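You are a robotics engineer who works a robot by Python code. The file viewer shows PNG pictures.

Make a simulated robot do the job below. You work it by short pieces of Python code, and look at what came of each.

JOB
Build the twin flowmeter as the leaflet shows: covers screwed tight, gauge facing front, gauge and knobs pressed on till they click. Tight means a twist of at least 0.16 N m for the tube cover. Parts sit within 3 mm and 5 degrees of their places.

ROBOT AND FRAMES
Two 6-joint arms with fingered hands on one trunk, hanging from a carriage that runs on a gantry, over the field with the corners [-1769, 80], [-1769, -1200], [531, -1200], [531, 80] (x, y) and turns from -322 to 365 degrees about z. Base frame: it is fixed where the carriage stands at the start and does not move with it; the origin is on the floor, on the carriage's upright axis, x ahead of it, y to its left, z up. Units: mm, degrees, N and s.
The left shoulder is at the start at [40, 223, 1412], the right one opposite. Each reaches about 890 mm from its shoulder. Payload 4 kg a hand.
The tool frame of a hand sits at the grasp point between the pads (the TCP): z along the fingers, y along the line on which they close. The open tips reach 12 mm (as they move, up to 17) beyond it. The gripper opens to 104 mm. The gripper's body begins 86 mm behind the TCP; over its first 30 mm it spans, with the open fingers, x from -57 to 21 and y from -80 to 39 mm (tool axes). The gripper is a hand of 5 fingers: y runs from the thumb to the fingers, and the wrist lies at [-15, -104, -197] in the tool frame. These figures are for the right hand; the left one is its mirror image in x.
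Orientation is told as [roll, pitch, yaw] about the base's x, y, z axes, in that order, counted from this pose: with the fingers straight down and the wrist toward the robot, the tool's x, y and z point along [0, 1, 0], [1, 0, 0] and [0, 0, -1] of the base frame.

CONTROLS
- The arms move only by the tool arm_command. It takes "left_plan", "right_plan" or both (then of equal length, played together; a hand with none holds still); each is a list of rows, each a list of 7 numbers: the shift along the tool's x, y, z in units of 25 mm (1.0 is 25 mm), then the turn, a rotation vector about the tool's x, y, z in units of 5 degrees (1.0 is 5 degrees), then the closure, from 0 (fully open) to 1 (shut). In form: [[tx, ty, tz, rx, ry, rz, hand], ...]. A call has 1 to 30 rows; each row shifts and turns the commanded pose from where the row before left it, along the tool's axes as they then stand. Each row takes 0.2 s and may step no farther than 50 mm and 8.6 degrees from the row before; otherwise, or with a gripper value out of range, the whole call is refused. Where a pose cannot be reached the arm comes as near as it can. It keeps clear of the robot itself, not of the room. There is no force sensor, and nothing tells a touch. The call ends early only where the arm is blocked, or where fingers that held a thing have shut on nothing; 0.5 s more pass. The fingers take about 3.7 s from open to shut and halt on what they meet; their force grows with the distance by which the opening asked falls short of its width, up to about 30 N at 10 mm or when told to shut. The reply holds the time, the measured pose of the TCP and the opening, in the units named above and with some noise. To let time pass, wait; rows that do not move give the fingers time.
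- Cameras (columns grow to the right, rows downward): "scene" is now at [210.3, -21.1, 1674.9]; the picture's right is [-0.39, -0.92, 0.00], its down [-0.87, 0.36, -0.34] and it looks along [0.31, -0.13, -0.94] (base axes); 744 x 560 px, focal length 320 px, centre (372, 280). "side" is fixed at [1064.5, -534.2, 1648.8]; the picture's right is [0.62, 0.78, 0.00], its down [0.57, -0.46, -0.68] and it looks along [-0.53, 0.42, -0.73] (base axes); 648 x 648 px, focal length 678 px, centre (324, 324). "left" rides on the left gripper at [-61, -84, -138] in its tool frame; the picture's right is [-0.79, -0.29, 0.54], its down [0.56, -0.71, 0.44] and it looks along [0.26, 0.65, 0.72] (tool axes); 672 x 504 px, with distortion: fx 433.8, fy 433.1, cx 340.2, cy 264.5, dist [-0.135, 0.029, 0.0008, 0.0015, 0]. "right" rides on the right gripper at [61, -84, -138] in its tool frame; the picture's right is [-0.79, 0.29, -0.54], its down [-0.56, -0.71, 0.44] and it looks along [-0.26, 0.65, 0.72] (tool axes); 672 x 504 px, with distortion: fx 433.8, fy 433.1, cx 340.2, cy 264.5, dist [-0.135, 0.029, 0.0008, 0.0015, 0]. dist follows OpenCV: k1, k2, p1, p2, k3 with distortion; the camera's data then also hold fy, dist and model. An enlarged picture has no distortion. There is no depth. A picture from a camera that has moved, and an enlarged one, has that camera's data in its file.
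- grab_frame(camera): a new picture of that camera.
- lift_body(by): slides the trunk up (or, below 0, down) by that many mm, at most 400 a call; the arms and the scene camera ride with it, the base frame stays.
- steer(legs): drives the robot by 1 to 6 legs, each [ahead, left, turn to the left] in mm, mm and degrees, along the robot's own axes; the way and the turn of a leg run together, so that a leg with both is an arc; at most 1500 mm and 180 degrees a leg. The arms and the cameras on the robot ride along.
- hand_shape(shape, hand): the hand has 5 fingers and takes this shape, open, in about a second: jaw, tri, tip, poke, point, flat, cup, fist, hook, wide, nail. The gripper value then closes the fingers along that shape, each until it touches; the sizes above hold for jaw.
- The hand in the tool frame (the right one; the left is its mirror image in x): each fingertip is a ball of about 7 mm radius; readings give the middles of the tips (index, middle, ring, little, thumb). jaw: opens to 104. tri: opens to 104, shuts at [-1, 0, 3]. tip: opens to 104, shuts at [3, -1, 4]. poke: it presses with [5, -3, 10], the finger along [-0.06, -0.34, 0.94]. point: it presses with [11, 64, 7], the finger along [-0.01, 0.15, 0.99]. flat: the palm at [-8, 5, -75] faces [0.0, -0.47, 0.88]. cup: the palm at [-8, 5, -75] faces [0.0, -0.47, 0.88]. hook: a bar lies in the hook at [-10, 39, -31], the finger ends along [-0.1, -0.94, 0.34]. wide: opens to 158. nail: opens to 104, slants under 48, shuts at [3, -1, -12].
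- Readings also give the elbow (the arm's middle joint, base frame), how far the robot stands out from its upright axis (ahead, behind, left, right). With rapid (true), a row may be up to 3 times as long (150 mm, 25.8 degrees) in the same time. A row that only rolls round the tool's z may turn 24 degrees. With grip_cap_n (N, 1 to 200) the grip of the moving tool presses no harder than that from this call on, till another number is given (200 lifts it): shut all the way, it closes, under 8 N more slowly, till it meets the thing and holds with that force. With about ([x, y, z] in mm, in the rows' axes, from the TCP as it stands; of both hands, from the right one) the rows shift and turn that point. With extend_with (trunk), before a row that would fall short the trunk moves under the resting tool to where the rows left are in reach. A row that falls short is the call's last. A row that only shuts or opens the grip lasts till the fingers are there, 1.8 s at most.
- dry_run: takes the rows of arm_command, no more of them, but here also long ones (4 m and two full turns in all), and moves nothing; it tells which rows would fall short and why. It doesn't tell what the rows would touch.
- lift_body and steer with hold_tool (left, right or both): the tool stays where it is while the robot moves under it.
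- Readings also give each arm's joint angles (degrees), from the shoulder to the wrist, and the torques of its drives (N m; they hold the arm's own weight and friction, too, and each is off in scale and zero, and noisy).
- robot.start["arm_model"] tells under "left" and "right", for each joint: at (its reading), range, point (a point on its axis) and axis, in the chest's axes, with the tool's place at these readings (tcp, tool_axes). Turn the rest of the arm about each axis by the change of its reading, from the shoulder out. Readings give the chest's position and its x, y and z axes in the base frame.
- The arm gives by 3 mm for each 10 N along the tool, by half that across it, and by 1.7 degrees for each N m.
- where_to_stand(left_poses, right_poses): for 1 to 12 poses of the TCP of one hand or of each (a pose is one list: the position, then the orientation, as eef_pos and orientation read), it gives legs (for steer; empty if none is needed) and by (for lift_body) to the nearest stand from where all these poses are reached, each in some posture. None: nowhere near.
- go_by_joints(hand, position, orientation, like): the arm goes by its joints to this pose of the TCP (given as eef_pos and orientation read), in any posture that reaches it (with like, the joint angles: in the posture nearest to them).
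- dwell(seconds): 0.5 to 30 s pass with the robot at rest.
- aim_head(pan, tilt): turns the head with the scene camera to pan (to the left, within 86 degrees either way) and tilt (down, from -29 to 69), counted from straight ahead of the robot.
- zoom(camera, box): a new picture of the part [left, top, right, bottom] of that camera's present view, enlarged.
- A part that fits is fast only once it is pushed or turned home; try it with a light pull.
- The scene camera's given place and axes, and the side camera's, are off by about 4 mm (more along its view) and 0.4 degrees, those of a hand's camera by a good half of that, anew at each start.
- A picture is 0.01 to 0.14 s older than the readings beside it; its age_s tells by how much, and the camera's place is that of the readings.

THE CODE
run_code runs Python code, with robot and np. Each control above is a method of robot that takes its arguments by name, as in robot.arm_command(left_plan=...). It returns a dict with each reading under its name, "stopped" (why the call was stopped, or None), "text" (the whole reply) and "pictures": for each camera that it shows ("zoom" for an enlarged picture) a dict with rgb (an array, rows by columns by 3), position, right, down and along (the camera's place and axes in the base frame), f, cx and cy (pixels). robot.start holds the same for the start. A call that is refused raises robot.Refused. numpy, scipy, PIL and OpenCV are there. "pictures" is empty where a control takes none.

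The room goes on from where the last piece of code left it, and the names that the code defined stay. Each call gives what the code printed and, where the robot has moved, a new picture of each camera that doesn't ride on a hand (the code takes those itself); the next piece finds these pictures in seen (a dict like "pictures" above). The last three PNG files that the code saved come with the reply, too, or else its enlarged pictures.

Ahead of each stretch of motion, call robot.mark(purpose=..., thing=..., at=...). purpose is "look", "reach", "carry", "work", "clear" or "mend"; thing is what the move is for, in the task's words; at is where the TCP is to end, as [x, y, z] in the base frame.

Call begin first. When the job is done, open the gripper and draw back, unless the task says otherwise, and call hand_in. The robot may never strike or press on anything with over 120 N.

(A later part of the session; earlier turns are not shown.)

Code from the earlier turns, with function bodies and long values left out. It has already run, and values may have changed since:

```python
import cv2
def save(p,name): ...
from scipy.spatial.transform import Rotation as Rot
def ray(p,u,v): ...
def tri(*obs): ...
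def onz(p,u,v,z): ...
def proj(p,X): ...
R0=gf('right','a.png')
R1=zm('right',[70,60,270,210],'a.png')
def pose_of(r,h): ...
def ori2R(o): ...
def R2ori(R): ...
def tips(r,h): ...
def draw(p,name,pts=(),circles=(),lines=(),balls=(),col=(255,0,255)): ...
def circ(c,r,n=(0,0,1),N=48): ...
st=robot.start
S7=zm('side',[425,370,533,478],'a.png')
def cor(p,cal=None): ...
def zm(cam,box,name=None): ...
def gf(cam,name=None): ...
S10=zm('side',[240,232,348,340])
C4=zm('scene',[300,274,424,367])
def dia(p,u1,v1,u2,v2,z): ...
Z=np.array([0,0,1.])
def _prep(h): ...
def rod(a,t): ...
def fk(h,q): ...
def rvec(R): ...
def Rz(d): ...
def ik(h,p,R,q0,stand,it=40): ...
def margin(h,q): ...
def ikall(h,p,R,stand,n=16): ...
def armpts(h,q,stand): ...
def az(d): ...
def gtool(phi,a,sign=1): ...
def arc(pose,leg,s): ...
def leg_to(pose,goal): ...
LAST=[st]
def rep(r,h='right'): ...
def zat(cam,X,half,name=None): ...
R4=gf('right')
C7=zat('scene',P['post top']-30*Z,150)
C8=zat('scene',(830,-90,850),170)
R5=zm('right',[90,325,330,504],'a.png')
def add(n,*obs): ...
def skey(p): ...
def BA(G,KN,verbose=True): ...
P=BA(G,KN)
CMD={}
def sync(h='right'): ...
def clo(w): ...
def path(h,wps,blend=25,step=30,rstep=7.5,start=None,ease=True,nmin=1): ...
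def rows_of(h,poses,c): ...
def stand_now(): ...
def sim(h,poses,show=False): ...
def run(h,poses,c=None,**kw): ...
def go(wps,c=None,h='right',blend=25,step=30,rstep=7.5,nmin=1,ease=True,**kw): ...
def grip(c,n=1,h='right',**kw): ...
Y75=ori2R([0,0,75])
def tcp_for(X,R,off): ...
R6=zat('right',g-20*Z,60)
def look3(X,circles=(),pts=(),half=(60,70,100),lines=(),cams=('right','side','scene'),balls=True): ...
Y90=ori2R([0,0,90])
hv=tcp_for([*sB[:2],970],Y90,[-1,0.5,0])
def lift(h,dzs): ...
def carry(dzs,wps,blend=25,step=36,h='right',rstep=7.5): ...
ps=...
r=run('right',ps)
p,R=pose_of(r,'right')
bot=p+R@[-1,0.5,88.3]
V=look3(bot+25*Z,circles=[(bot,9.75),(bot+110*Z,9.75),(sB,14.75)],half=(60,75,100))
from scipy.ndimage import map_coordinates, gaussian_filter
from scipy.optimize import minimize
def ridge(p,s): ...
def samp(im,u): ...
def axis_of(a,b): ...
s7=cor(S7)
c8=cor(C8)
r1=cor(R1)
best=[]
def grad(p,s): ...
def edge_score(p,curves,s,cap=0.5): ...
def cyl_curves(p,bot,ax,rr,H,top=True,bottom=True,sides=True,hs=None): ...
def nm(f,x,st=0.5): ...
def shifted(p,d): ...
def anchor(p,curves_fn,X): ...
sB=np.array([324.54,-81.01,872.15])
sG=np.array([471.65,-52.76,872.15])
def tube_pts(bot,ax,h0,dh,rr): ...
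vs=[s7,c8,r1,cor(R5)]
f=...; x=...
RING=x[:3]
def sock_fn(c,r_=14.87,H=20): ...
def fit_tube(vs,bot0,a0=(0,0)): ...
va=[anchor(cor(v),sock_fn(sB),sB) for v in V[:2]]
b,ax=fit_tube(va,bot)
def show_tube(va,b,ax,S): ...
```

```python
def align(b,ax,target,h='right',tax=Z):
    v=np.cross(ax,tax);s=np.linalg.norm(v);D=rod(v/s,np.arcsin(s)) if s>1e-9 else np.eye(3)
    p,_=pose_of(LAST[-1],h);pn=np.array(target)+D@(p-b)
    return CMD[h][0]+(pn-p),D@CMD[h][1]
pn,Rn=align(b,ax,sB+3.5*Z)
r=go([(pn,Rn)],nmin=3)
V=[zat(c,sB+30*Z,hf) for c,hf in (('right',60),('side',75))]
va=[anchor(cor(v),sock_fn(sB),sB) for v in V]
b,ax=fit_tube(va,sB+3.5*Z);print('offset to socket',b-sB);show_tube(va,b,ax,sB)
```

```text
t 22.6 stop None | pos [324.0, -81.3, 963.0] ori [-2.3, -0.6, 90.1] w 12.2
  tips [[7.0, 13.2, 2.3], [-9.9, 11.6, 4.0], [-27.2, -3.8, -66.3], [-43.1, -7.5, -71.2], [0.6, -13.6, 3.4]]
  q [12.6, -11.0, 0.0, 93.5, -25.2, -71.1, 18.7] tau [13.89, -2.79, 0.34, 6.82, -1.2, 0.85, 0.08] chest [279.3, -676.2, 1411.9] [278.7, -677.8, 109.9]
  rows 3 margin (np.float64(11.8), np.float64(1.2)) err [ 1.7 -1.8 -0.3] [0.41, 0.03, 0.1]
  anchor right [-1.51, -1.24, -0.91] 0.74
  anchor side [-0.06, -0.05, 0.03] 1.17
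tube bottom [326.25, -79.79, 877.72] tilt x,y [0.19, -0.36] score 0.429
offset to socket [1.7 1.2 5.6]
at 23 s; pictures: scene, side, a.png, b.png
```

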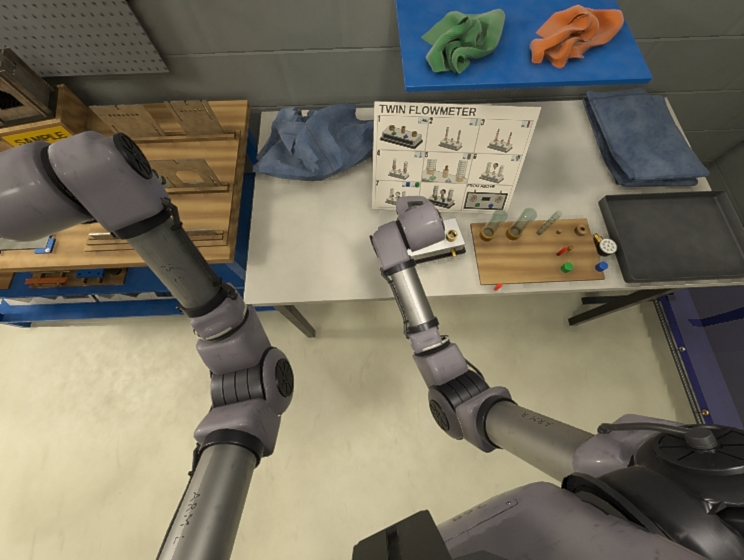

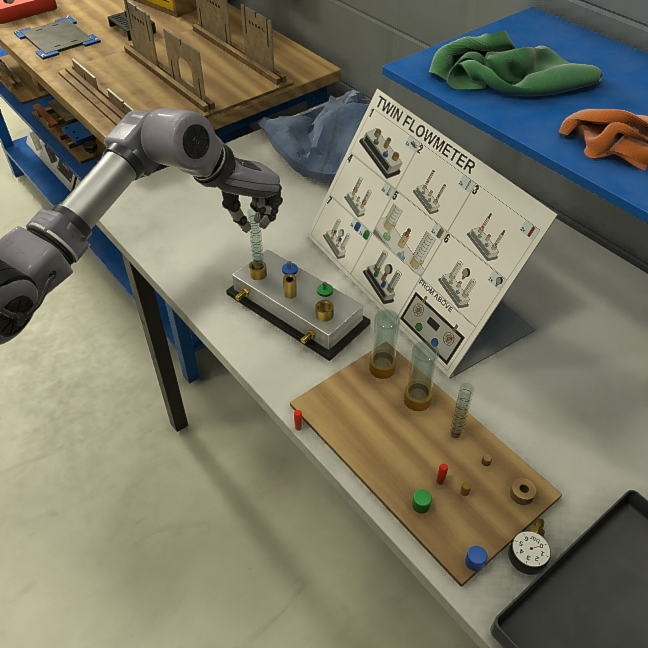

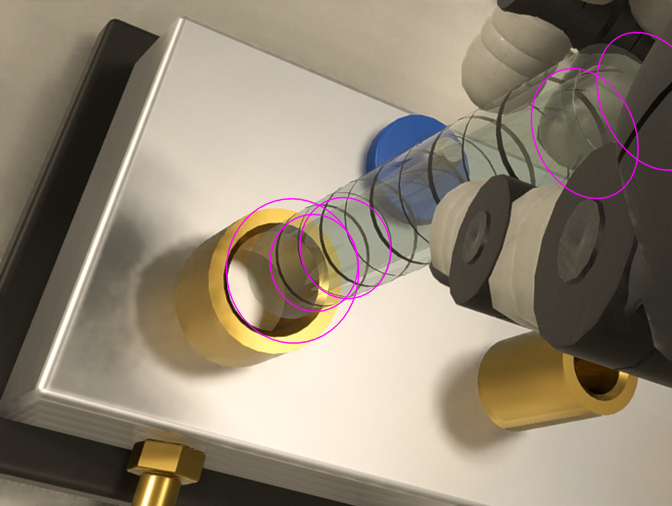

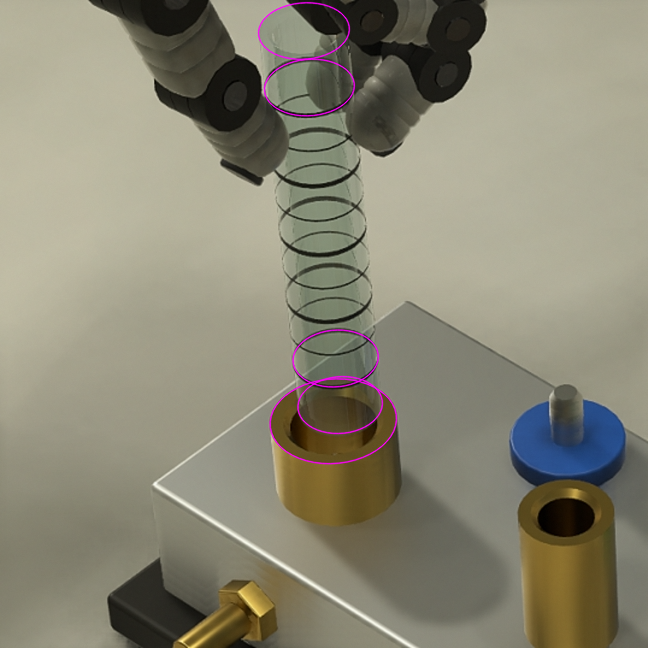

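```python
def anchor(p,curves_fn,X,rng=5):
    d=X-p['position'];d/=np.linalg.norm(d);a=np.cross(d,Z);a/=np.linalg.norm(a);b=np.cross(d,a);cs=curves_fn(p)
    grad(p,2.0);grad(p,1.2)
    gs=[(edge_score(shifted(p,a*i+b*j),cs,2.0),i,j) for i in np.arange(-rng,rng+.1,0.7) for j in np.arange(-rng,rng+.1,0.7)]
    x=max(gs)[1:]
    x,f=nm(lambda x:-edge_score(shifted(p,a*x[0]+b*x[1]),cs,1.2),x,0.3)
    print('  anchor',p['cam'],np.round(a*x[0]+b*x[1],2).tolist(),round(-f,2));return shifted(p,a*x[0]+b*x[1])
print(V[0]['position'],np.round(V[0]['along'],4).tolist(),V[0]['age_s'])
va=[anchor(cor(v),sock_fn(sB),sB) for v in V]
b,ax=fit_tube(va,sB+3.5*Z)
V=[zat(c,sB+30*Z,hf) for c,hf in (('right',60),('side',75))]
print(V[0]['position'],np.round(V[0]['along'],4).tolist())
va=[anchor(cor(v),sock_fn(sB),sB) for v in V]
b,ax=fit_tube(va,sB+3.5*Z);print('offset to socket',b-sB);show_tube(va,b,ax,sB)
# hand pose implied by the hand camera's data
def camM(p):
    M=np.array([p['right'],p['down'],p['along']],float).T;U,_,Vt=np.linalg.svd(M);return U@Vt
for pic,rd in ((R0,st),(R4,LAST[3]),(R6,LAST[4]),(V[0],LAST[-1])):
    p,R=pose_of(rd,'right');print(np.round(R.T@(pic['position']-p),2).tolist(),np.round(Rot.from_matrix(R.T@camM(pic)).as_rotvec(degrees=True),2).tolist())
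```

```text
[ 258.5 -165.4 1095.8] [0.2843, 0.6528, -0.7022] 0.044
  anchor right [0.45, 1.67, 0.77] 1.15
  anchor side [-0.06, -0.05, 0.03] 1.17
tube bottom [325.38, -79.36, 876.73] tilt x,y [0.04, -0.34] score 0.53
[ 258.5 -165.4 1095.8] [0.2843, 0.6528, -0.7022]
  anchor right [0.45, 1.67, 0.77] 1.15
  anchor side [-0.06, -0.05, 0.03] 1.17
tube bottom [325.39, -79.36, 876.74] tilt x,y [0.04, -0.35] score 0.53
offset to socket [0.8 1.6 4.6]
[61.45, -83.53, -136.55] [-35.18, 47.55, 140.8]
[58.92, -82.84, -137.96] [-34.9, 47.54, 140.86]
[58.83, -83.68, -138.05] [-34.95, 47.53, 140.86]
[60.23, -82.59, -136.2] [-34.96, 47.27, 140.85]
at 23 s; pictures: a.png, b.png
```

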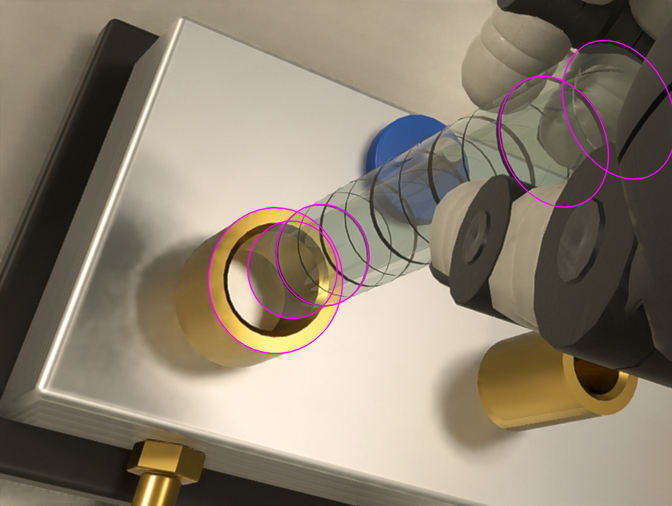

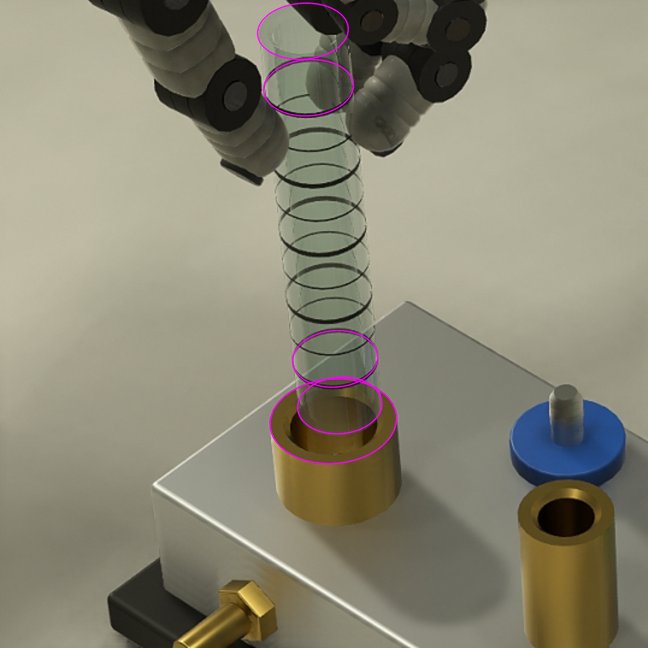

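```python
def meas_tube(S,guess,show=True):
    V=[zat(c,S+30*Z,hf) for c,hf in (('right',60),('side',75))]
    va=[anchor(cor(v),sock_fn(S),S) for v in V]
    b,ax=fit_tube(va,guess);print('offset to socket',b-S)
    if show: show_tube(va,b,ax,S)
    return b,ax
pn,Rn=align(b,ax,sB+4*Z)
r=run('right',[(pn-d*Z,Rn) for d in (0,1,3.5,6.5,10,14)])
b,ax=meas_tube(sB,sB-10*Z)
```

```text
t 24.1 stop None | pos [323.2, -83.1, 949.3] ori [-2.3, 0.1, 90.0] w 12.2
  tips [[7.0, 13.2, 2.3], [-9.9, 11.6, 4.0], [-27.2, -3.8, -66.3], [-43.1, -7.5, -71.2], [0.6, -13.6, 3.4]]
  q [12.0, -10.9, 0.0, 91.7, -25.3, -69.3, 19.6] tau [13.21, -1.67, 0.33, 7.36, -1.14, 0.75, 0.12] chest [279.4, -676.1, 1411.9] [278.7, -677.8, 109.9]
  rows 6 margin (np.float64(11.7), np.float64(0.7)) err [ 1.8 -2.5  0.6] [0.06, 0.06, -0.0]
  anchor right [0.38, 1.42, 0.7] 1.26
  anchor side [-0.04, -0.01, 0.03] 1.13
tube bottom [324.06, -82.04, 863.2] tilt x,y [-0.13, 0.09] score 0.5
offset to socket [-0.5 -1.  -8.9]
at 24 s; pictures: scene, side, a.png, b.png
```

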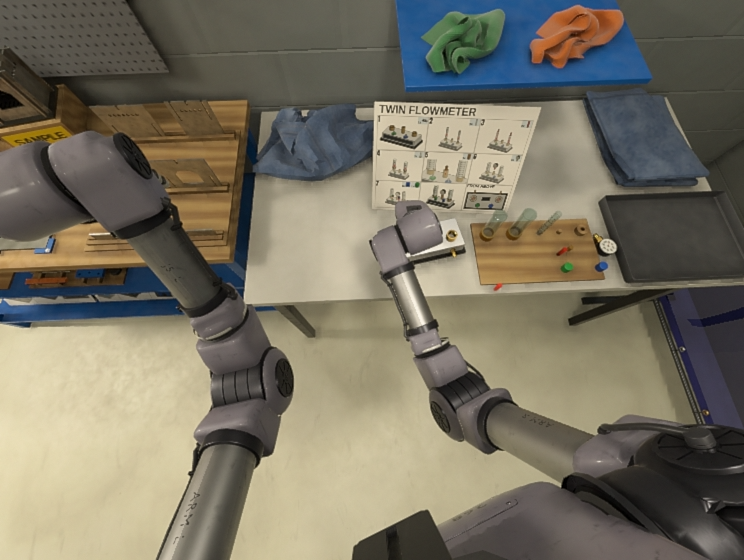

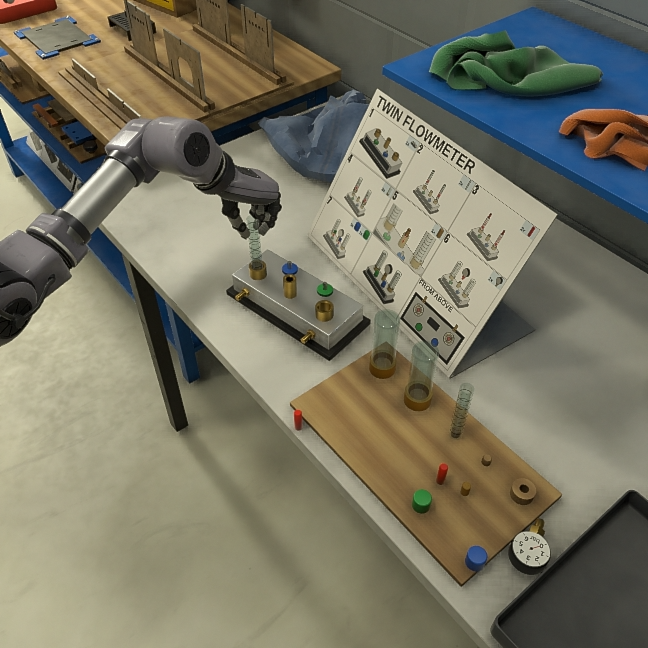

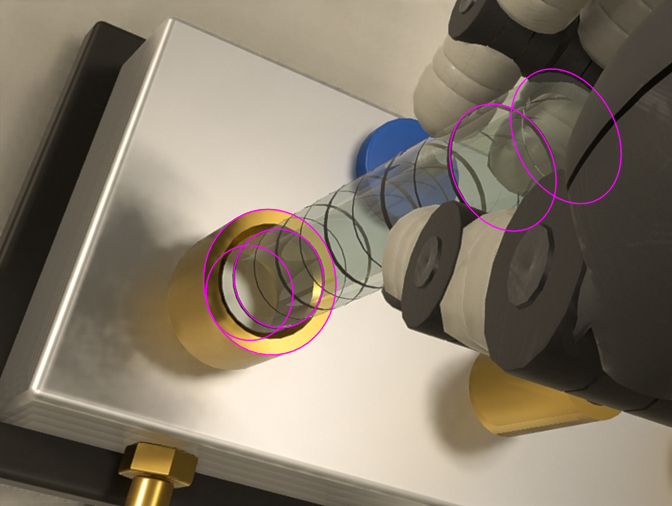

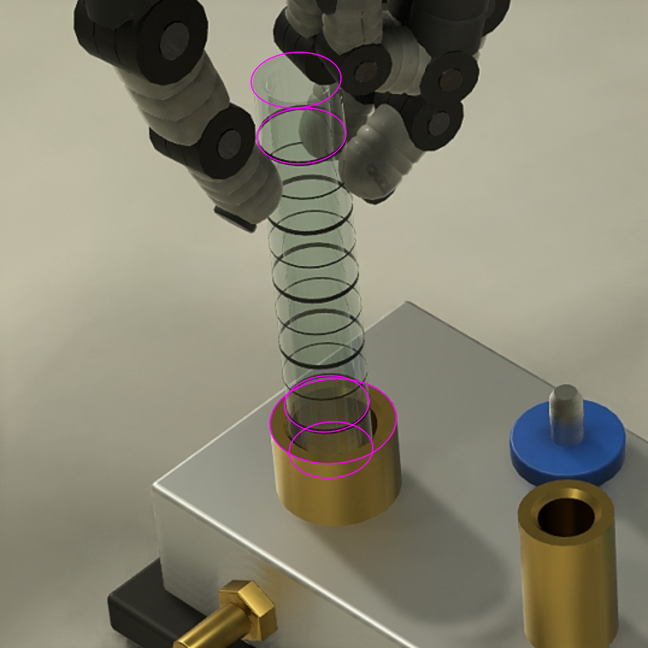

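```python
pn,Rn=CMD['right'][0]+[0.3,0.7,0],CMD['right'][1]
r=run('right',[(pn-d*Z,Rn) for d in (3,7,10,12,13.5)])
b,ax=meas_tube(sB,sB-20*Z)
```

```text
t 25.4 stop None | pos [323.5, -79.1, 939.0] ori [-2.2, -0.2, 90.1] w 12.3
  tips [[7.0, 13.2, 2.3], [-9.9, 11.6, 4.0], [-27.2, -3.8, -66.3], [-43.1, -7.5, -71.2], [0.6, -13.6, 3.4]]
  q [11.8, -10.4, 0.0, 89.8, -25.1, -67.3, 20.6] tau [9.13, -2.0, -0.33, 4.72, -0.75, 0.21, 0.04] chest [279.4, -675.8, 1412.0] [278.7, -677.8, 109.9]
  rows 5 margin (np.float64(12.2), np.float64(1.2)) err [1.8 0.8 3.8] [0.36, 0.16, 0.1]
  anchor right [0.2, 1.4, 0.65] 1.36
  anchor side [-0.04, -0.06, -0.0] 1.16
tube bottom [323.86, -81.26, 853.24] tilt x,y [0.54, 1.2] score 0.484
offset to socket [ -0.7  -0.3 -18.9]
at 25 s; pictures: scene, side, a.png, b.png
```

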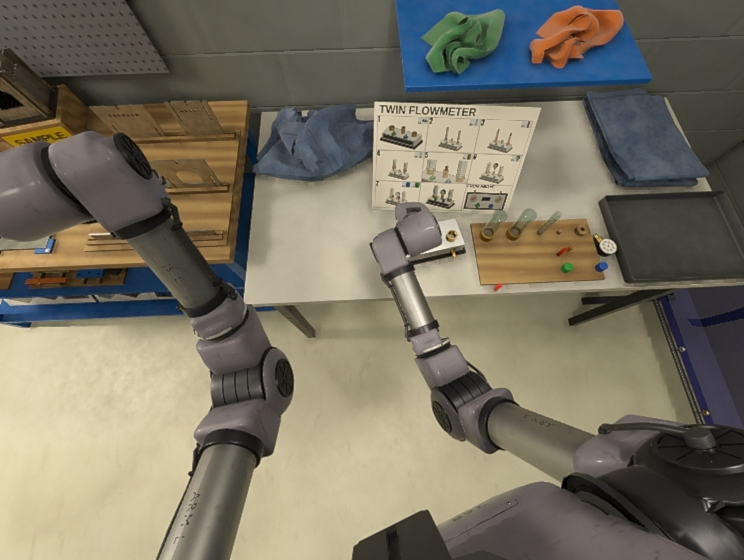

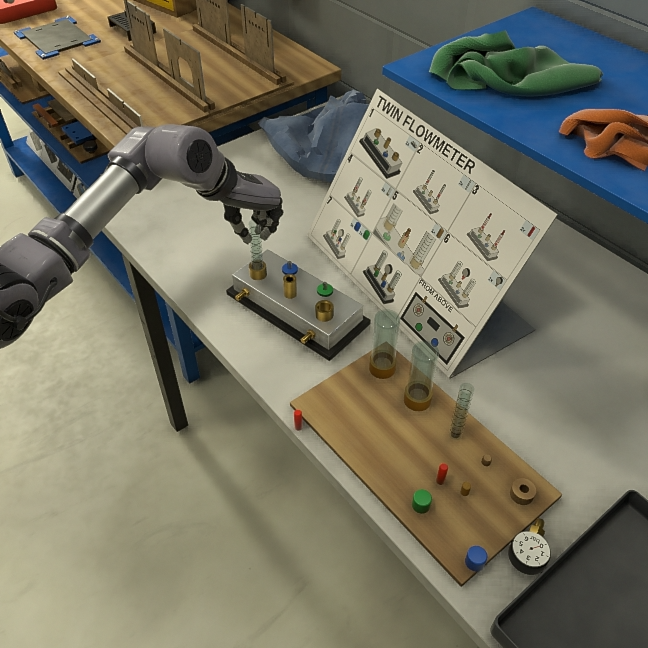

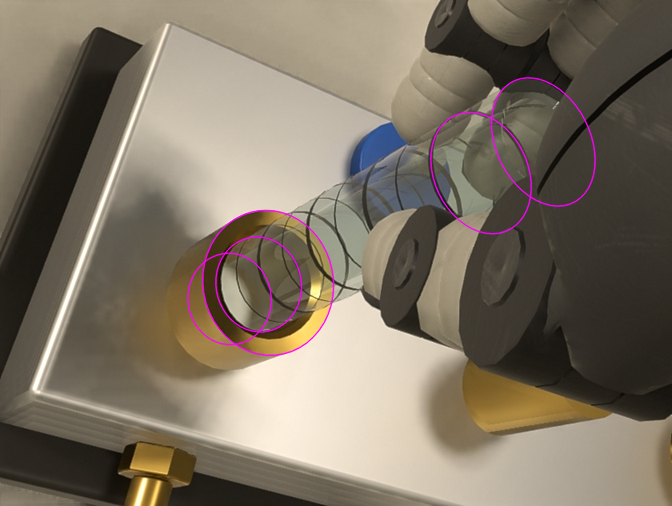

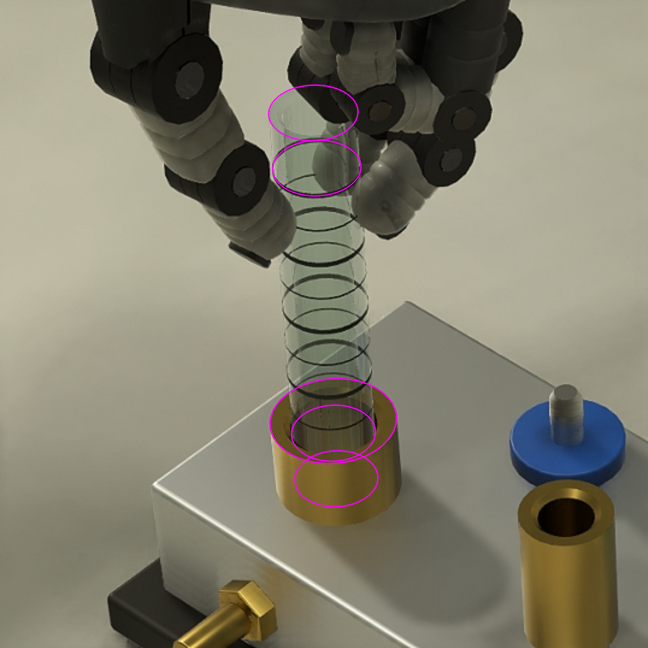

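```python
RING[0]=15.6
def skew(a): return np.array([[0,-a[2],a[1]],[a[2],0,-a[0]],[-a[1],a[0],0]])
KF={'right':np.diag([3,3,3,.004,.004,.004])**2,'left':np.diag([3,3,3,.004,.004,.004])**2};O=np.array([500,-60,900.])
def kf(samples,h='right'):
    """refine my copy of the commanded pose from readings taken in free air: (cmd pos, pos err, rot err deg)"""
    x=np.zeros(6);C=KF[h]
    for pc,ep,er in samples:
        H=np.eye(6);H[:3,3:]=-skew(np.array(pc)-O);Rm=np.diag([.7,.7,.7,.003,.003,.003])**2
        K=C@H.T@np.linalg.inv(H@C@H.T+Rm);x=x+K@(np.r_[ep,np.radians(er)]-H@x);C=(np.eye(6)-K@H)@C
    KF[h]=C+np.diag([.1,.1,.1,.0001,.0001,.0001])**2
    D=Rot.from_rotvec(x[3:]).as_matrix();CMD[h][0]=O+D@(CMD[h][0]-O)+x[:3];CMD[h][1]=D@CMD[h][1];return x
def learn(h='right'):
    p,R=pose_of(LAST[-1],h);return kf([(CMD[h][0],p-CMD[h][0],np.degrees(rvec(R@CMD[h][1].T)))],h)
x=kf([((810,-31,900),(0,0,0),(0,0,0)),((810,-31,900),(1.1,-.4,-.3),(-.07,.12,-.1)),((323,-81,970),(.4,-2.6,-1.8),(0,0,.1)),((323,-81,963),(1.7,-1.8,-.3),(.41,.03,.1)),((323,-81,949),(1.8,-2.5,.6),(.06,.06,0))]);print(x[:3],np.degrees(x[3:]).round(2).tolist())
robot.mark(purpose='clear',thing='flow tube',at=[323,-81,995])
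ps=lift('right',[2,3,3,4,12,30,50])
t1=np.array([751.0,-31.0,900]);g=tcp_for(t1,Y75,[-1,0.5,0])
r=run('right',ps,clo(32));learn()
robot.mark(purpose='reach',thing='second flow tube',at=[float(v) for v in g])
r=go([((400,-65,1000),None),(g+75*Z,Y75),(g+40*Z,None)],blend=[30,30],step=38,c=clo(32));learn()
r=go([(g,Y75)],step=12);learn()
V=look3(g-30*Z,circles=[(P['tube1'],9.9),(P['tube1']-110*Z,9.9)],cams=('right','side'))
b1,ax1=fit_tube([cor(zat(c,sB+40*Z,80)) for c in ('scene',)]+[cor(zat('side',sB+40*Z,80,'c.png'))],sB-20*Z)
```

```text
[ 1.  -1.4 -0.4] [0.09, 0.01, 0.13]
t 27.2 stop None | pos [322.5, -81.0, 965.1] ori [-2.4, -0.1, 90.0] w 33.2
  tips [[8.7, 22.9, 3.8], [-10.4, 22.9, 3.8], [-26.8, -7.6, -55.9], [-41.8, -9.3, -62.6], [0.4, -25.2, 3.3]]
  q [12.8, -11.2, 0.0, 93.8, -25.1, -72.1, 18.4] tau [13.84, -1.71, 0.13, 7.21, -1.02, 0.66, -0.06] chest [279.4, -676.2, 1411.9] [278.7, -677.8, 109.9]
  rows 7 margin (np.float64(11.2), np.float64(3.3)) err [ -0.2   0.8 -19.7] [0.17, -0.04, -0.13]
t 30.5 stop None | pos [751.1, -31.8, 922.8] ori [0.2, 0.1, 75.1] w 33.2
  tips [[8.7, 22.9, 3.8], [-10.4, 22.9, 3.8], [-26.8, -7.6, -55.9], [-41.8, -9.3, -62.6], [0.3, -23.3, 3.1]]
  q [0.4, 47.0, 0.0, 73.9, 29.6, -46.3, 31.7] tau [8.9, 15.55, -0.31, 4.86, -1.2, 0.74, 0.08] chest [279.4, -676.1, 1411.9] [278.7, -677.8, 109.9]
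  rows 14 margin (np.float64(13.9), np.float64(6.7)) err [  1.2  -0.6 -17.2] [-0.05, 0.22, 0.1]
t 31.8 stop None | pos [749.7, -32.5, 887.8] ori [0.2, 0.1, 75.1] w 33.2
  tips [[8.7, 22.9, 3.8], [-10.4, 22.9, 3.8], [-26.8, -7.6, -55.9], [-41.8, -9.3, -62.6], [0.3, -23.3, 3.1]]
  q [3.7, 42.6, 0.0, 66.6, 27.7, -42.4, 27.5] tau [8.97, 14.74, -0.14, 5.55, -1.18, 0.78, 0.11] chest [279.3, -676.1, 1411.9] [278.7, -677.8, 109.9]
  rows 5 margin (np.float64(65.4), np.float64(2.0)) err [ -0.2  -1.3 -12.2] [-0.05, 0.22, 0.1]
tube bottom [323.65, -80.86, 851.65] tilt x,y [0.01, -0.07] score 0.477
at 32 s; pictures: scene, side, a.png, b.png, c.png
```

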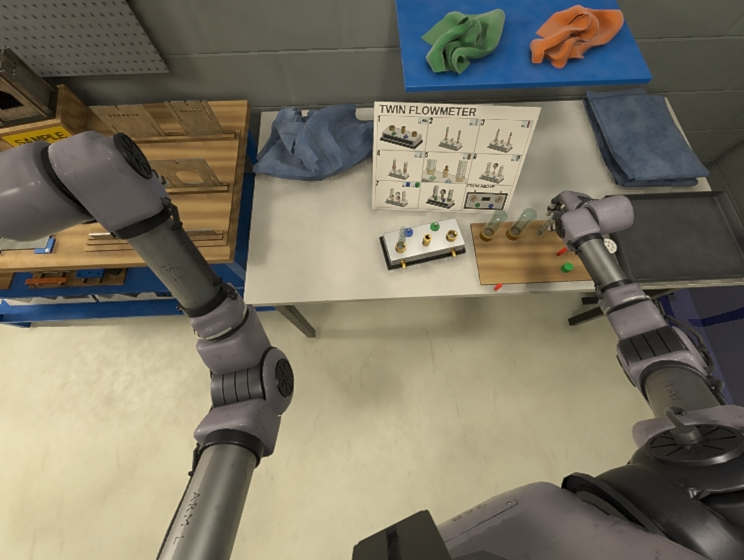

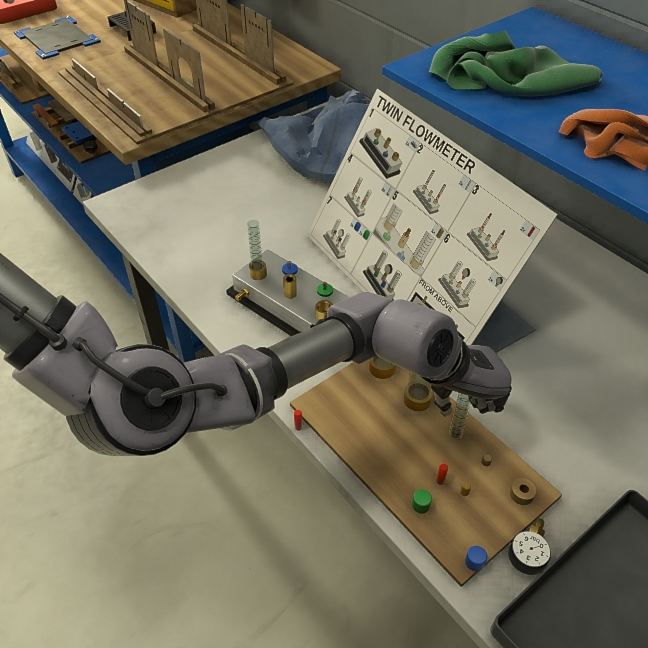

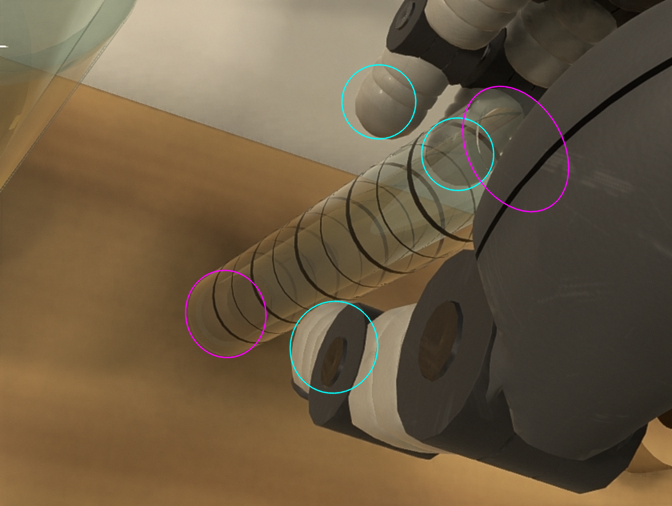

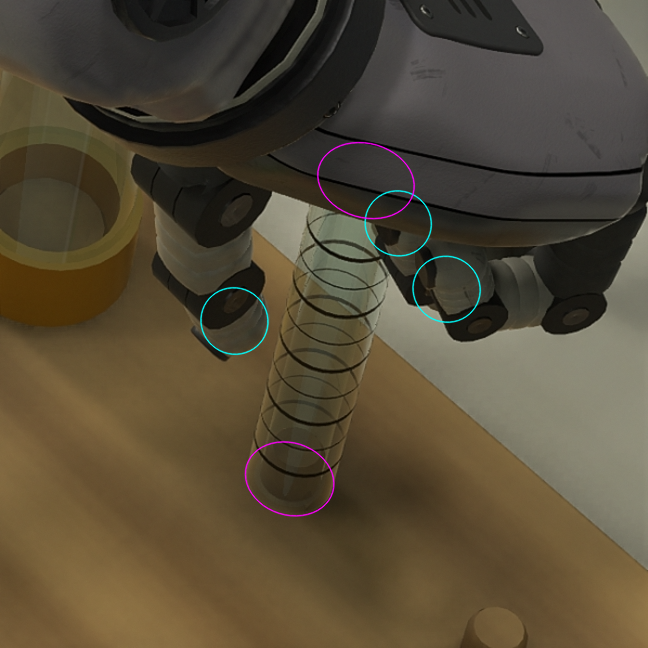

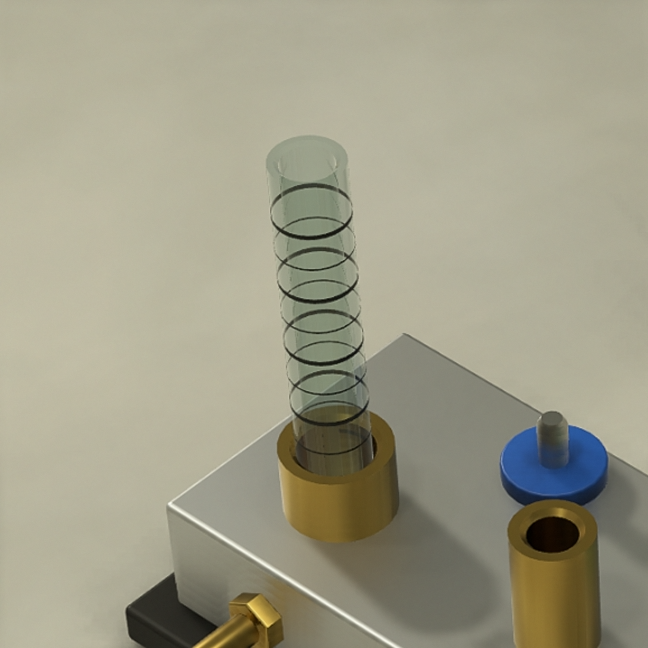

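```python
print(LAST[-3]['text']);print(LAST[-3].keys());print(LAST[-4]['text'][-300:])
print([p[0] for p in ps])
```

```text
clock: 27.2
left_eef_pos: [-96.7, -179.2, 1229.1]
left_orientation: [0.0, 0.0, 110.0]
left_gripper_width: 103.8
left_shape: jaw
left_fingertips: [[-11.8, 58.1, 2.3], [9.4, 59.2, 4.0], [30.4, 59.0, 0.2], [55.7, 54.8, -18.0], [-0.7, -59.6, 1.6]]
left_joint angles: [43.6, -16.1, 0.0, 101.3, -16.7, -107.4, -3.2]
left_joint torques: [17.86, -2.99, 1.43, 5.47, -0.61, 0.8, 0.21]
left_elbow: [59.8, -447.9, 1195.2]
right_eef_pos: [322.5, -81.0, 965.1]
right_orientation: [-2.4, -0.1, 90.0]
right_gripper_width: 33.2
right_shape: tri
right_fingertips: [[8.7, 22.9, 3.8], [-10.4, 22.9, 3.8], [-26.8, -7.6, -55.9], [-41.8, -9.3, -62.6], [0.4, -25.2, 3.3]]
right_joint angles: [12.8, -11.2, 0.0, 93.8, -25.1, -72.1, 18.4]
right_joint torques: [13.84, -1.71, 0.13, 7.21, -1.02, 0.66, -0.06]
right_elbow: [373.7, -488.4, 1088.0]
right hand out of reach, approached as far as the arm can: row 7 (row 7: the arm would meet the robot's body; short by 19.0 mm and 0.0 degrees)
right joints allow a turn about the tool's z of: [0.0, -130.0]
trunk travel left (down, up): [-585.0, 215.0]
robot x, y, heading: [278.7, -677.8, 109.9]
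stands out: [671.0, 94.0, 292.0, 307.0]
chest position: [279.4, -676.2, 1411.9]
chest axes: [[-0.3402, 0.9404, -0.0001], [-0.9404, -0.3402, 0.0], [0.0, 0.0001, 1.0]]
head pan, tilt: [-22.7, 70.1]
dict_keys(['stopped', 'text', 'clock', 'left_eef_pos', 'left_orientation', 'left_gripper_width', 'left_shape', 'left_fingertips', 'left_joint angles', 'left_joint torques', 'left_elbow', 'right_eef_pos', 'right_orientation', 'right_gripper_width', 'right_shape', 'right_fingertips', 'right_joint angles', 'right_joint torques', 'right_elbow', 'right hand out of reach, approached as far as the arm can', "right joints allow a turn about the tool's z of", 'trunk travel left (down, up)', 'robot x, y, heading', 'stands out', 'chest position', 'chest axes', 'head pan, tilt', 'pictures'])
0, -150.0]
trunk travel left (down, up): [-585.0, 215.0]
robot x, y, heading: [278.7, -677.8, 109.9]
stands out: [671.0, 94.0, 292.0, 308.0]
chest position: [279.4, -675.8, 1412.0]
chest axes: [[-0.3402, 0.9404, 0.0004], [-0.9404, -0.3402, -0.0002], [0.0, -0.0004, 1.0]]
head pan, tilt: [-22.7, 70.1]
[array([322.7, -81.8, 936.8]), array([322.7, -81.8, 937.8]), array([322.7, -81.8, 937.8]), array([322.7, -81.8, 938.8]), array([322.7, -81.8, 946.8]), array([322.7, -81.8, 964.8]), array([322.7, -81.8, 984.8])]
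at 32 s; pictures: none, as the robot has not moved
```

```python
STD=set(st.keys())
def dry(h,poses,c=None):
    return robot.dry_run(**{h+'_plan':rows_of(h,poses,CMD[h][2] if c is None else c)})['text']
def run(h,poses,c=None,tol=6,**kw):
    c=CMD[h][2] if c is None else c
    rows=rows_of(h,poses,c);assert len(rows)<=30,len(rows)
    m=sim(h,poses)
    if (m[0]<0 or m[1]>26) and not kw.pop('force',False): raise Exception('IK margin %s'%(m,))
    t=robot.dry_run(**{h+'_plan':rows})['text']
    if not t.startswith('every row is in reach'): raise Exception(t)
    r=robot.arm_command(**{h+'_plan':rows},**kw);rep(r,h)
    CMD[h]=[poses[-1][0].copy(),poses[-1][1].copy(),rows[-1][6]]
    p,R=pose_of(r,h);e=p-CMD[h][0];print('  rows',len(rows),'margin',[float(v) for v in m],'err',e,np.round(np.degrees(rvec(R@CMD[h][1].T)),2).tolist())
    ex={k:r[k] for k in r if k not in STD and 'joints allow' not in k}
    if ex: print('  EXTRA',ex)
    if r['stopped'] or any('out of reach' in k for k in ex) or np.linalg.norm(e)>tol: raise Exception('unexpected end of the move')
    return r
def resync(h='right'):
    sync(h);KF[h]=np.diag([3,3,3,.004,.004,.004])**2;learn(h)
Rk=CMD['right'][1].copy();resync();CMD['right'][1]=Rk
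g=tcp_for([751.0,-31.0,888.5],Y75,[-1,0.3,0])
r=go([(g,Y75)],c=1.0,nmin=5,grip_cap_n=12);learn()
Y100=ori2R([0,0,100])
hv=tcp_for([*sG[:2],872.2+9+77],Y90,[-1,0.5,0])
ps=carry([6,18,34,52],[((725,-75,955),None),((690,-88,958),None),((590,-90,975),None),((540,-85,980),Y90),(hv+22*Z,Y90),(hv,None)],[15,15,40,40,18])
print(sim('right',ps),dry('right',ps))
V=look3(g-30*Z,circles=[(P['tube1'],9.9),(P['tube1']-110*Z,9.9)],cams=('right','side'))
```

```text
t 34.5 stop None | pos [750.6, -29.5, 888.2] ori [-0.2, -0.1, 75.2] w 13.2
  tips [[6.9, 14.8, 4.3], [-10.2, 12.1, 4.3], [-26.4, -4.9, -65.3], [-43.6, -7.5, -69.9], [-0.2, -13.7, 1.7]]
  q [4.2, 42.4, 0.0, 66.2, 26.9, -42.5, 27.3] tau [10.1, 15.23, -0.07, 5.03, -1.11, 0.62, 0.04] chest [279.4, -676.1, 1411.9] [278.7, -677.8, 109.9]
  rows 5 margin [65.0, 0.9] err [ 0.6  1.5 -0.3] [0.05, -0.22, 0.2]
(np.float64(35.9), np.float64(10.5)) every row is in reach
right fingertips at the last pose, as now bent (base frame): [[464.0, -38.0, 954.0], [481.0, -40.0, 954.0], [497.0, -58.0, 1023.0], [513.0, -61.0, 1028.0], [471.0, -66.0, 956.0]]
at 35 s; pictures: scene, side, a.png, b.png
```

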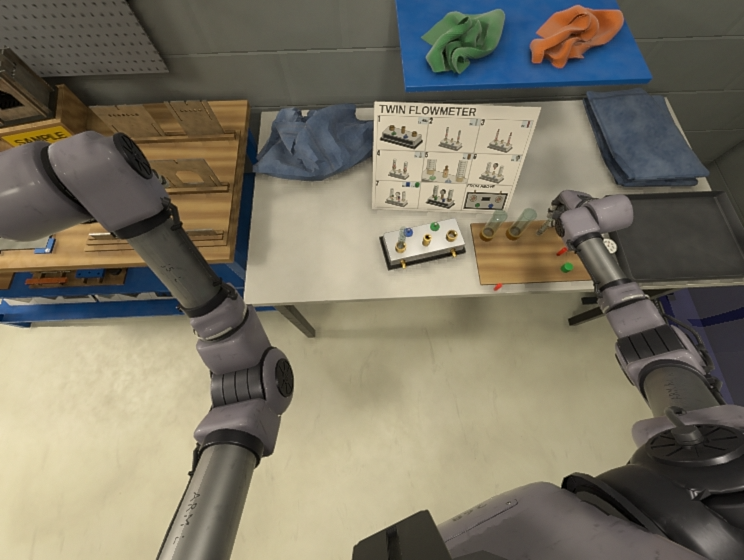

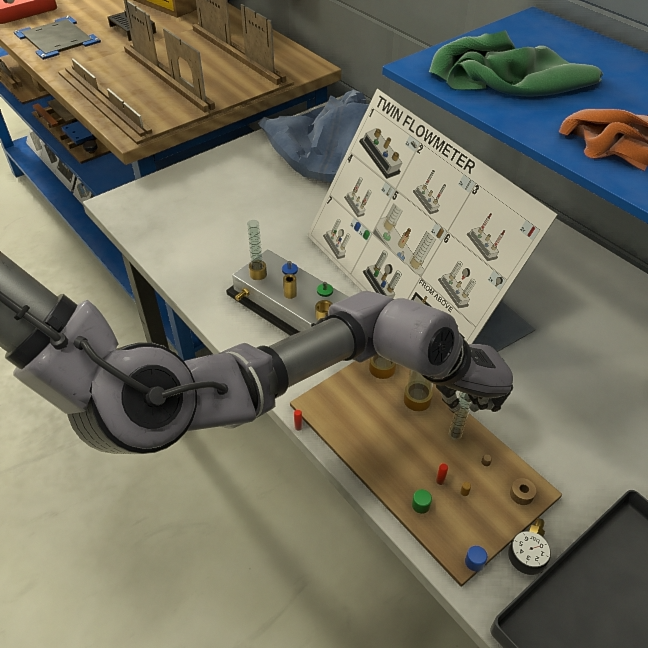

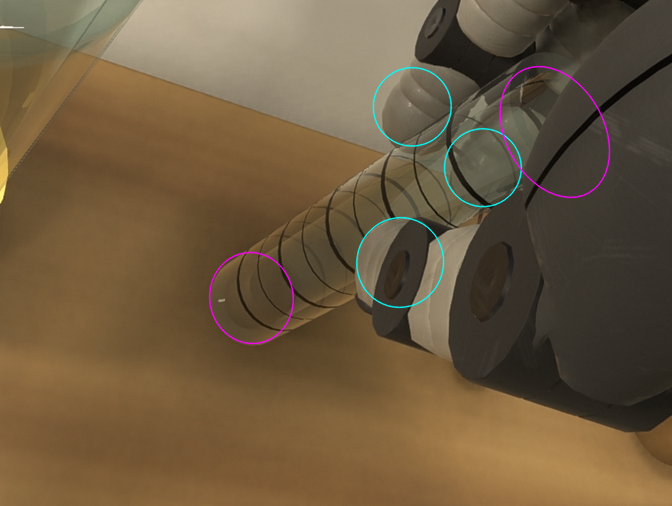

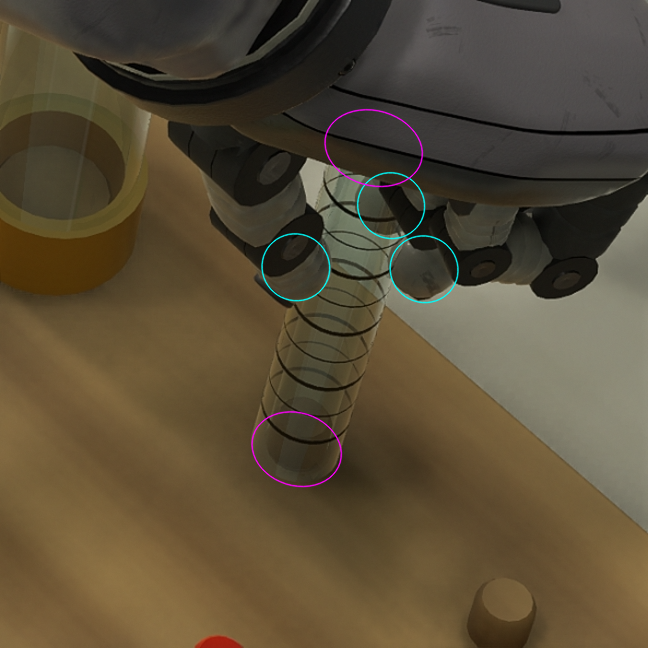

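```python
robot.mark(purpose='carry',thing='second flow tube',at=[float(sG[0]),float(sG[1]),929])
r=run('right',ps);learn()
b,ax=meas_tube(sG,sG+9*Z)
```

```text
t 38.1 stop None | pos [470.3, -54.1, 956.9] ori [0.2, -0.1, 89.8] w 12.7
  tips [[6.7, 13.1, 3.2], [-9.7, 10.8, 4.4], [-27.2, -4.6, -65.8], [-42.4, -7.9, -69.9], [0.7, -14.5, 3.3]]
  q [7.3, 15.3, 0.0, 98.1, 1.7, -70.7, 22.8] tau [11.76, 5.87, -0.08, 7.54, -1.07, 0.78, 0.1] chest [279.4, -676.2, 1411.9] [278.7, -677.8, 109.9]
  rows 16 margin [35.9, 10.5] err [-0.3 -0.8 -1.3] [0.1, 0.2, -0.2]
  anchor right [-0.79, 0.74, 0.07] 1.3
  anchor side [0.05, 0.02, -0.03] 1.18
tube bottom [470.65, -54.05, 881.64] tilt x,y [-0.1, -0.15] score 0.463
offset to socket [-1.  -1.3  9.5]
at 38 s; pictures: scene, side, a.png, b.png
```

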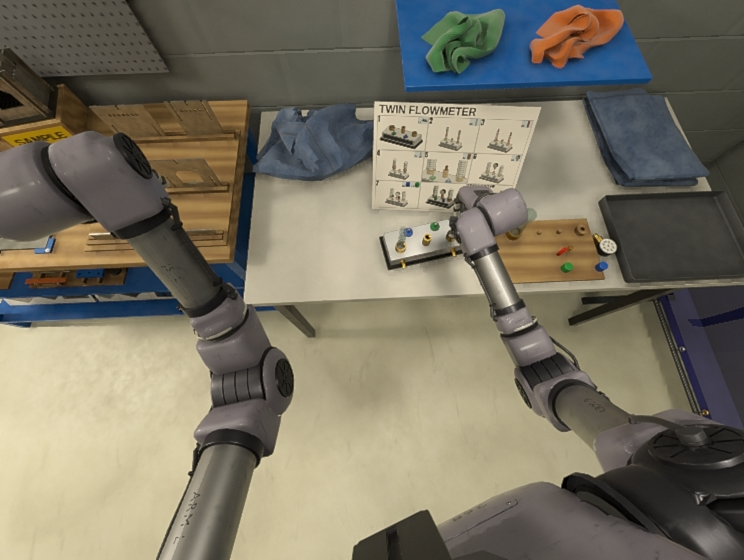

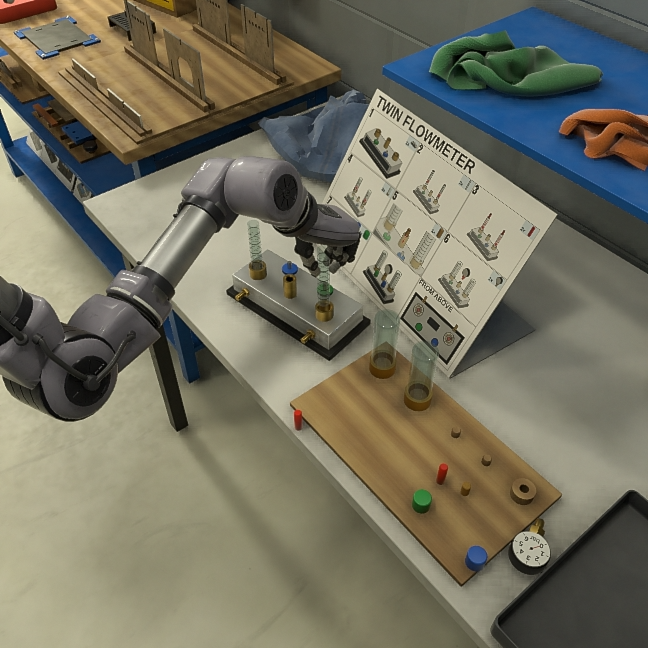

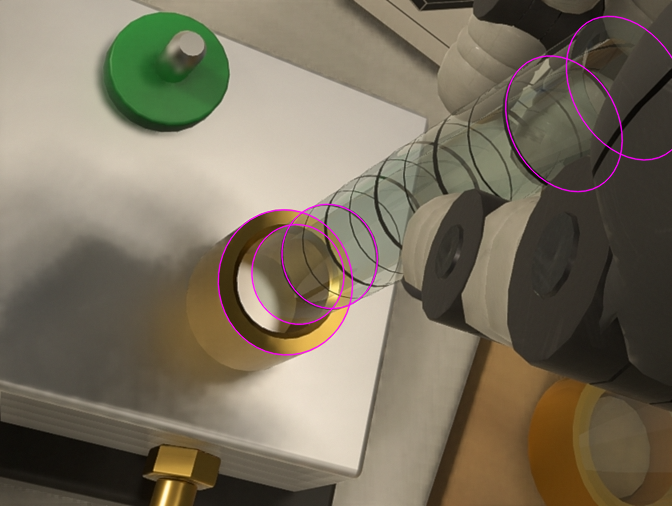

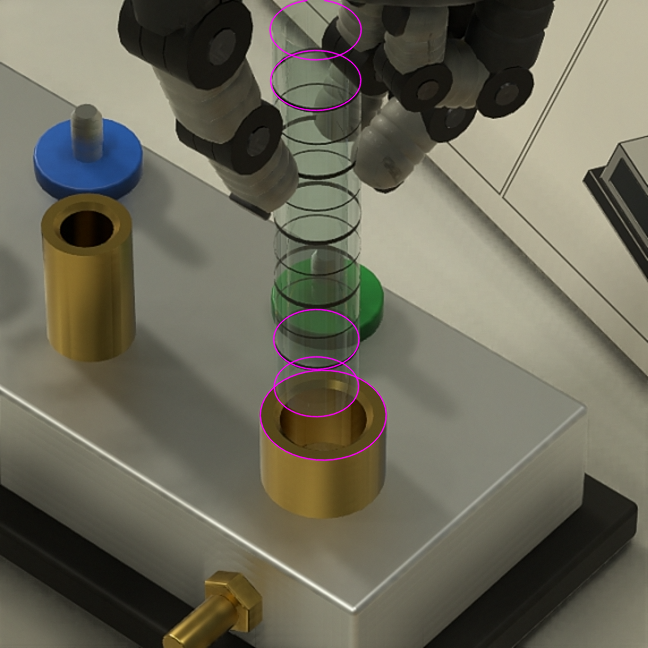

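```python
pn,Rn=CMD['right'][0]+[0.8,1.0,0],CMD['right'][1]
r=run('right',[(pn-d*Z,Rn) for d in (2,5,8,11,14,18)])
b,ax=meas_tube(sG,sG-8.5*Z)
if b[2]<sG[2]-6.5 and np.linalg.norm((b-sG)[:2])<1.6:
    d0=b[2]-852.0+1.5;pn=CMD['right'][0].copy()
    r=run('right',[(pn-d*d0*Z,Rn) for d in (.3,.6,.85,1)])
    b,ax=meas_tube(sG,sG-20*Z)
```

```text
t 39.8 stop None | pos [470.6, -51.5, 939.1] ori [0.2, -0.1, 89.8] w 12.7
  tips [[6.7, 13.1, 3.2], [-9.7, 10.8, 4.4], [-27.2, -4.6, -65.8], [-42.4, -7.9, -69.9], [-0.1, -13.4, 2.9]]
  q [7.3, 14.7, 0.0, 95.1, 1.3, -67.6, 22.7] tau [12.56, 5.19, -0.24, 7.34, -1.21, 0.84, 0.0] chest [279.4, -676.1, 1411.9] [278.7, -677.8, 109.9]
  rows 6 margin [37.6, 0.7] err [-0.7  1.  -0.6] [0.06, 0.21, -0.19]
  anchor right [-0.56, 0.82, 0.17] 1.34
  anchor side [0.05, 0.02, -0.03] 1.17
tube bottom [470.99, -52.17, 864.62] tilt x,y [0.3, 0.43] score 0.457
offset to socket [-0.7  0.6 -7.5]
t 40.9 stop None | pos [471.0, -51.1, 927.2] ori [0.2, -0.2, 89.8] w 13.0
  tips [[6.7, 13.1, 3.2], [-9.7, 10.8, 4.4], [-27.2, -4.6, -65.8], [-42.4, -7.9, -69.9], [-0.1, -13.4, 2.9]]
  q [7.0, 14.3, 0.0, 93.0, 0.8, -65.3, 22.7] tau [11.24, 5.44, 0.03, 6.63, -0.84, 0.68, 0.07] chest [279.4, -676.1, 1411.9] [278.7, -677.8, 109.9]
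  rows 4 margin [37.1, 0.7] err [-0.3  1.4  1.6] [0.16, 0.21, -0.19]
  anchor right [-1.08, 1.71, 0.42] 1.23
  anchor side [0.04, 0.04, -0.01] 1.14
tube bottom [471.59, -51.99, 852.14] tilt x,y [0.02, 0.39] score 0.419
offset to socket [ -0.1   0.8 -20. ]
at 41 s; pictures: scene, side, a.png, b.png
```

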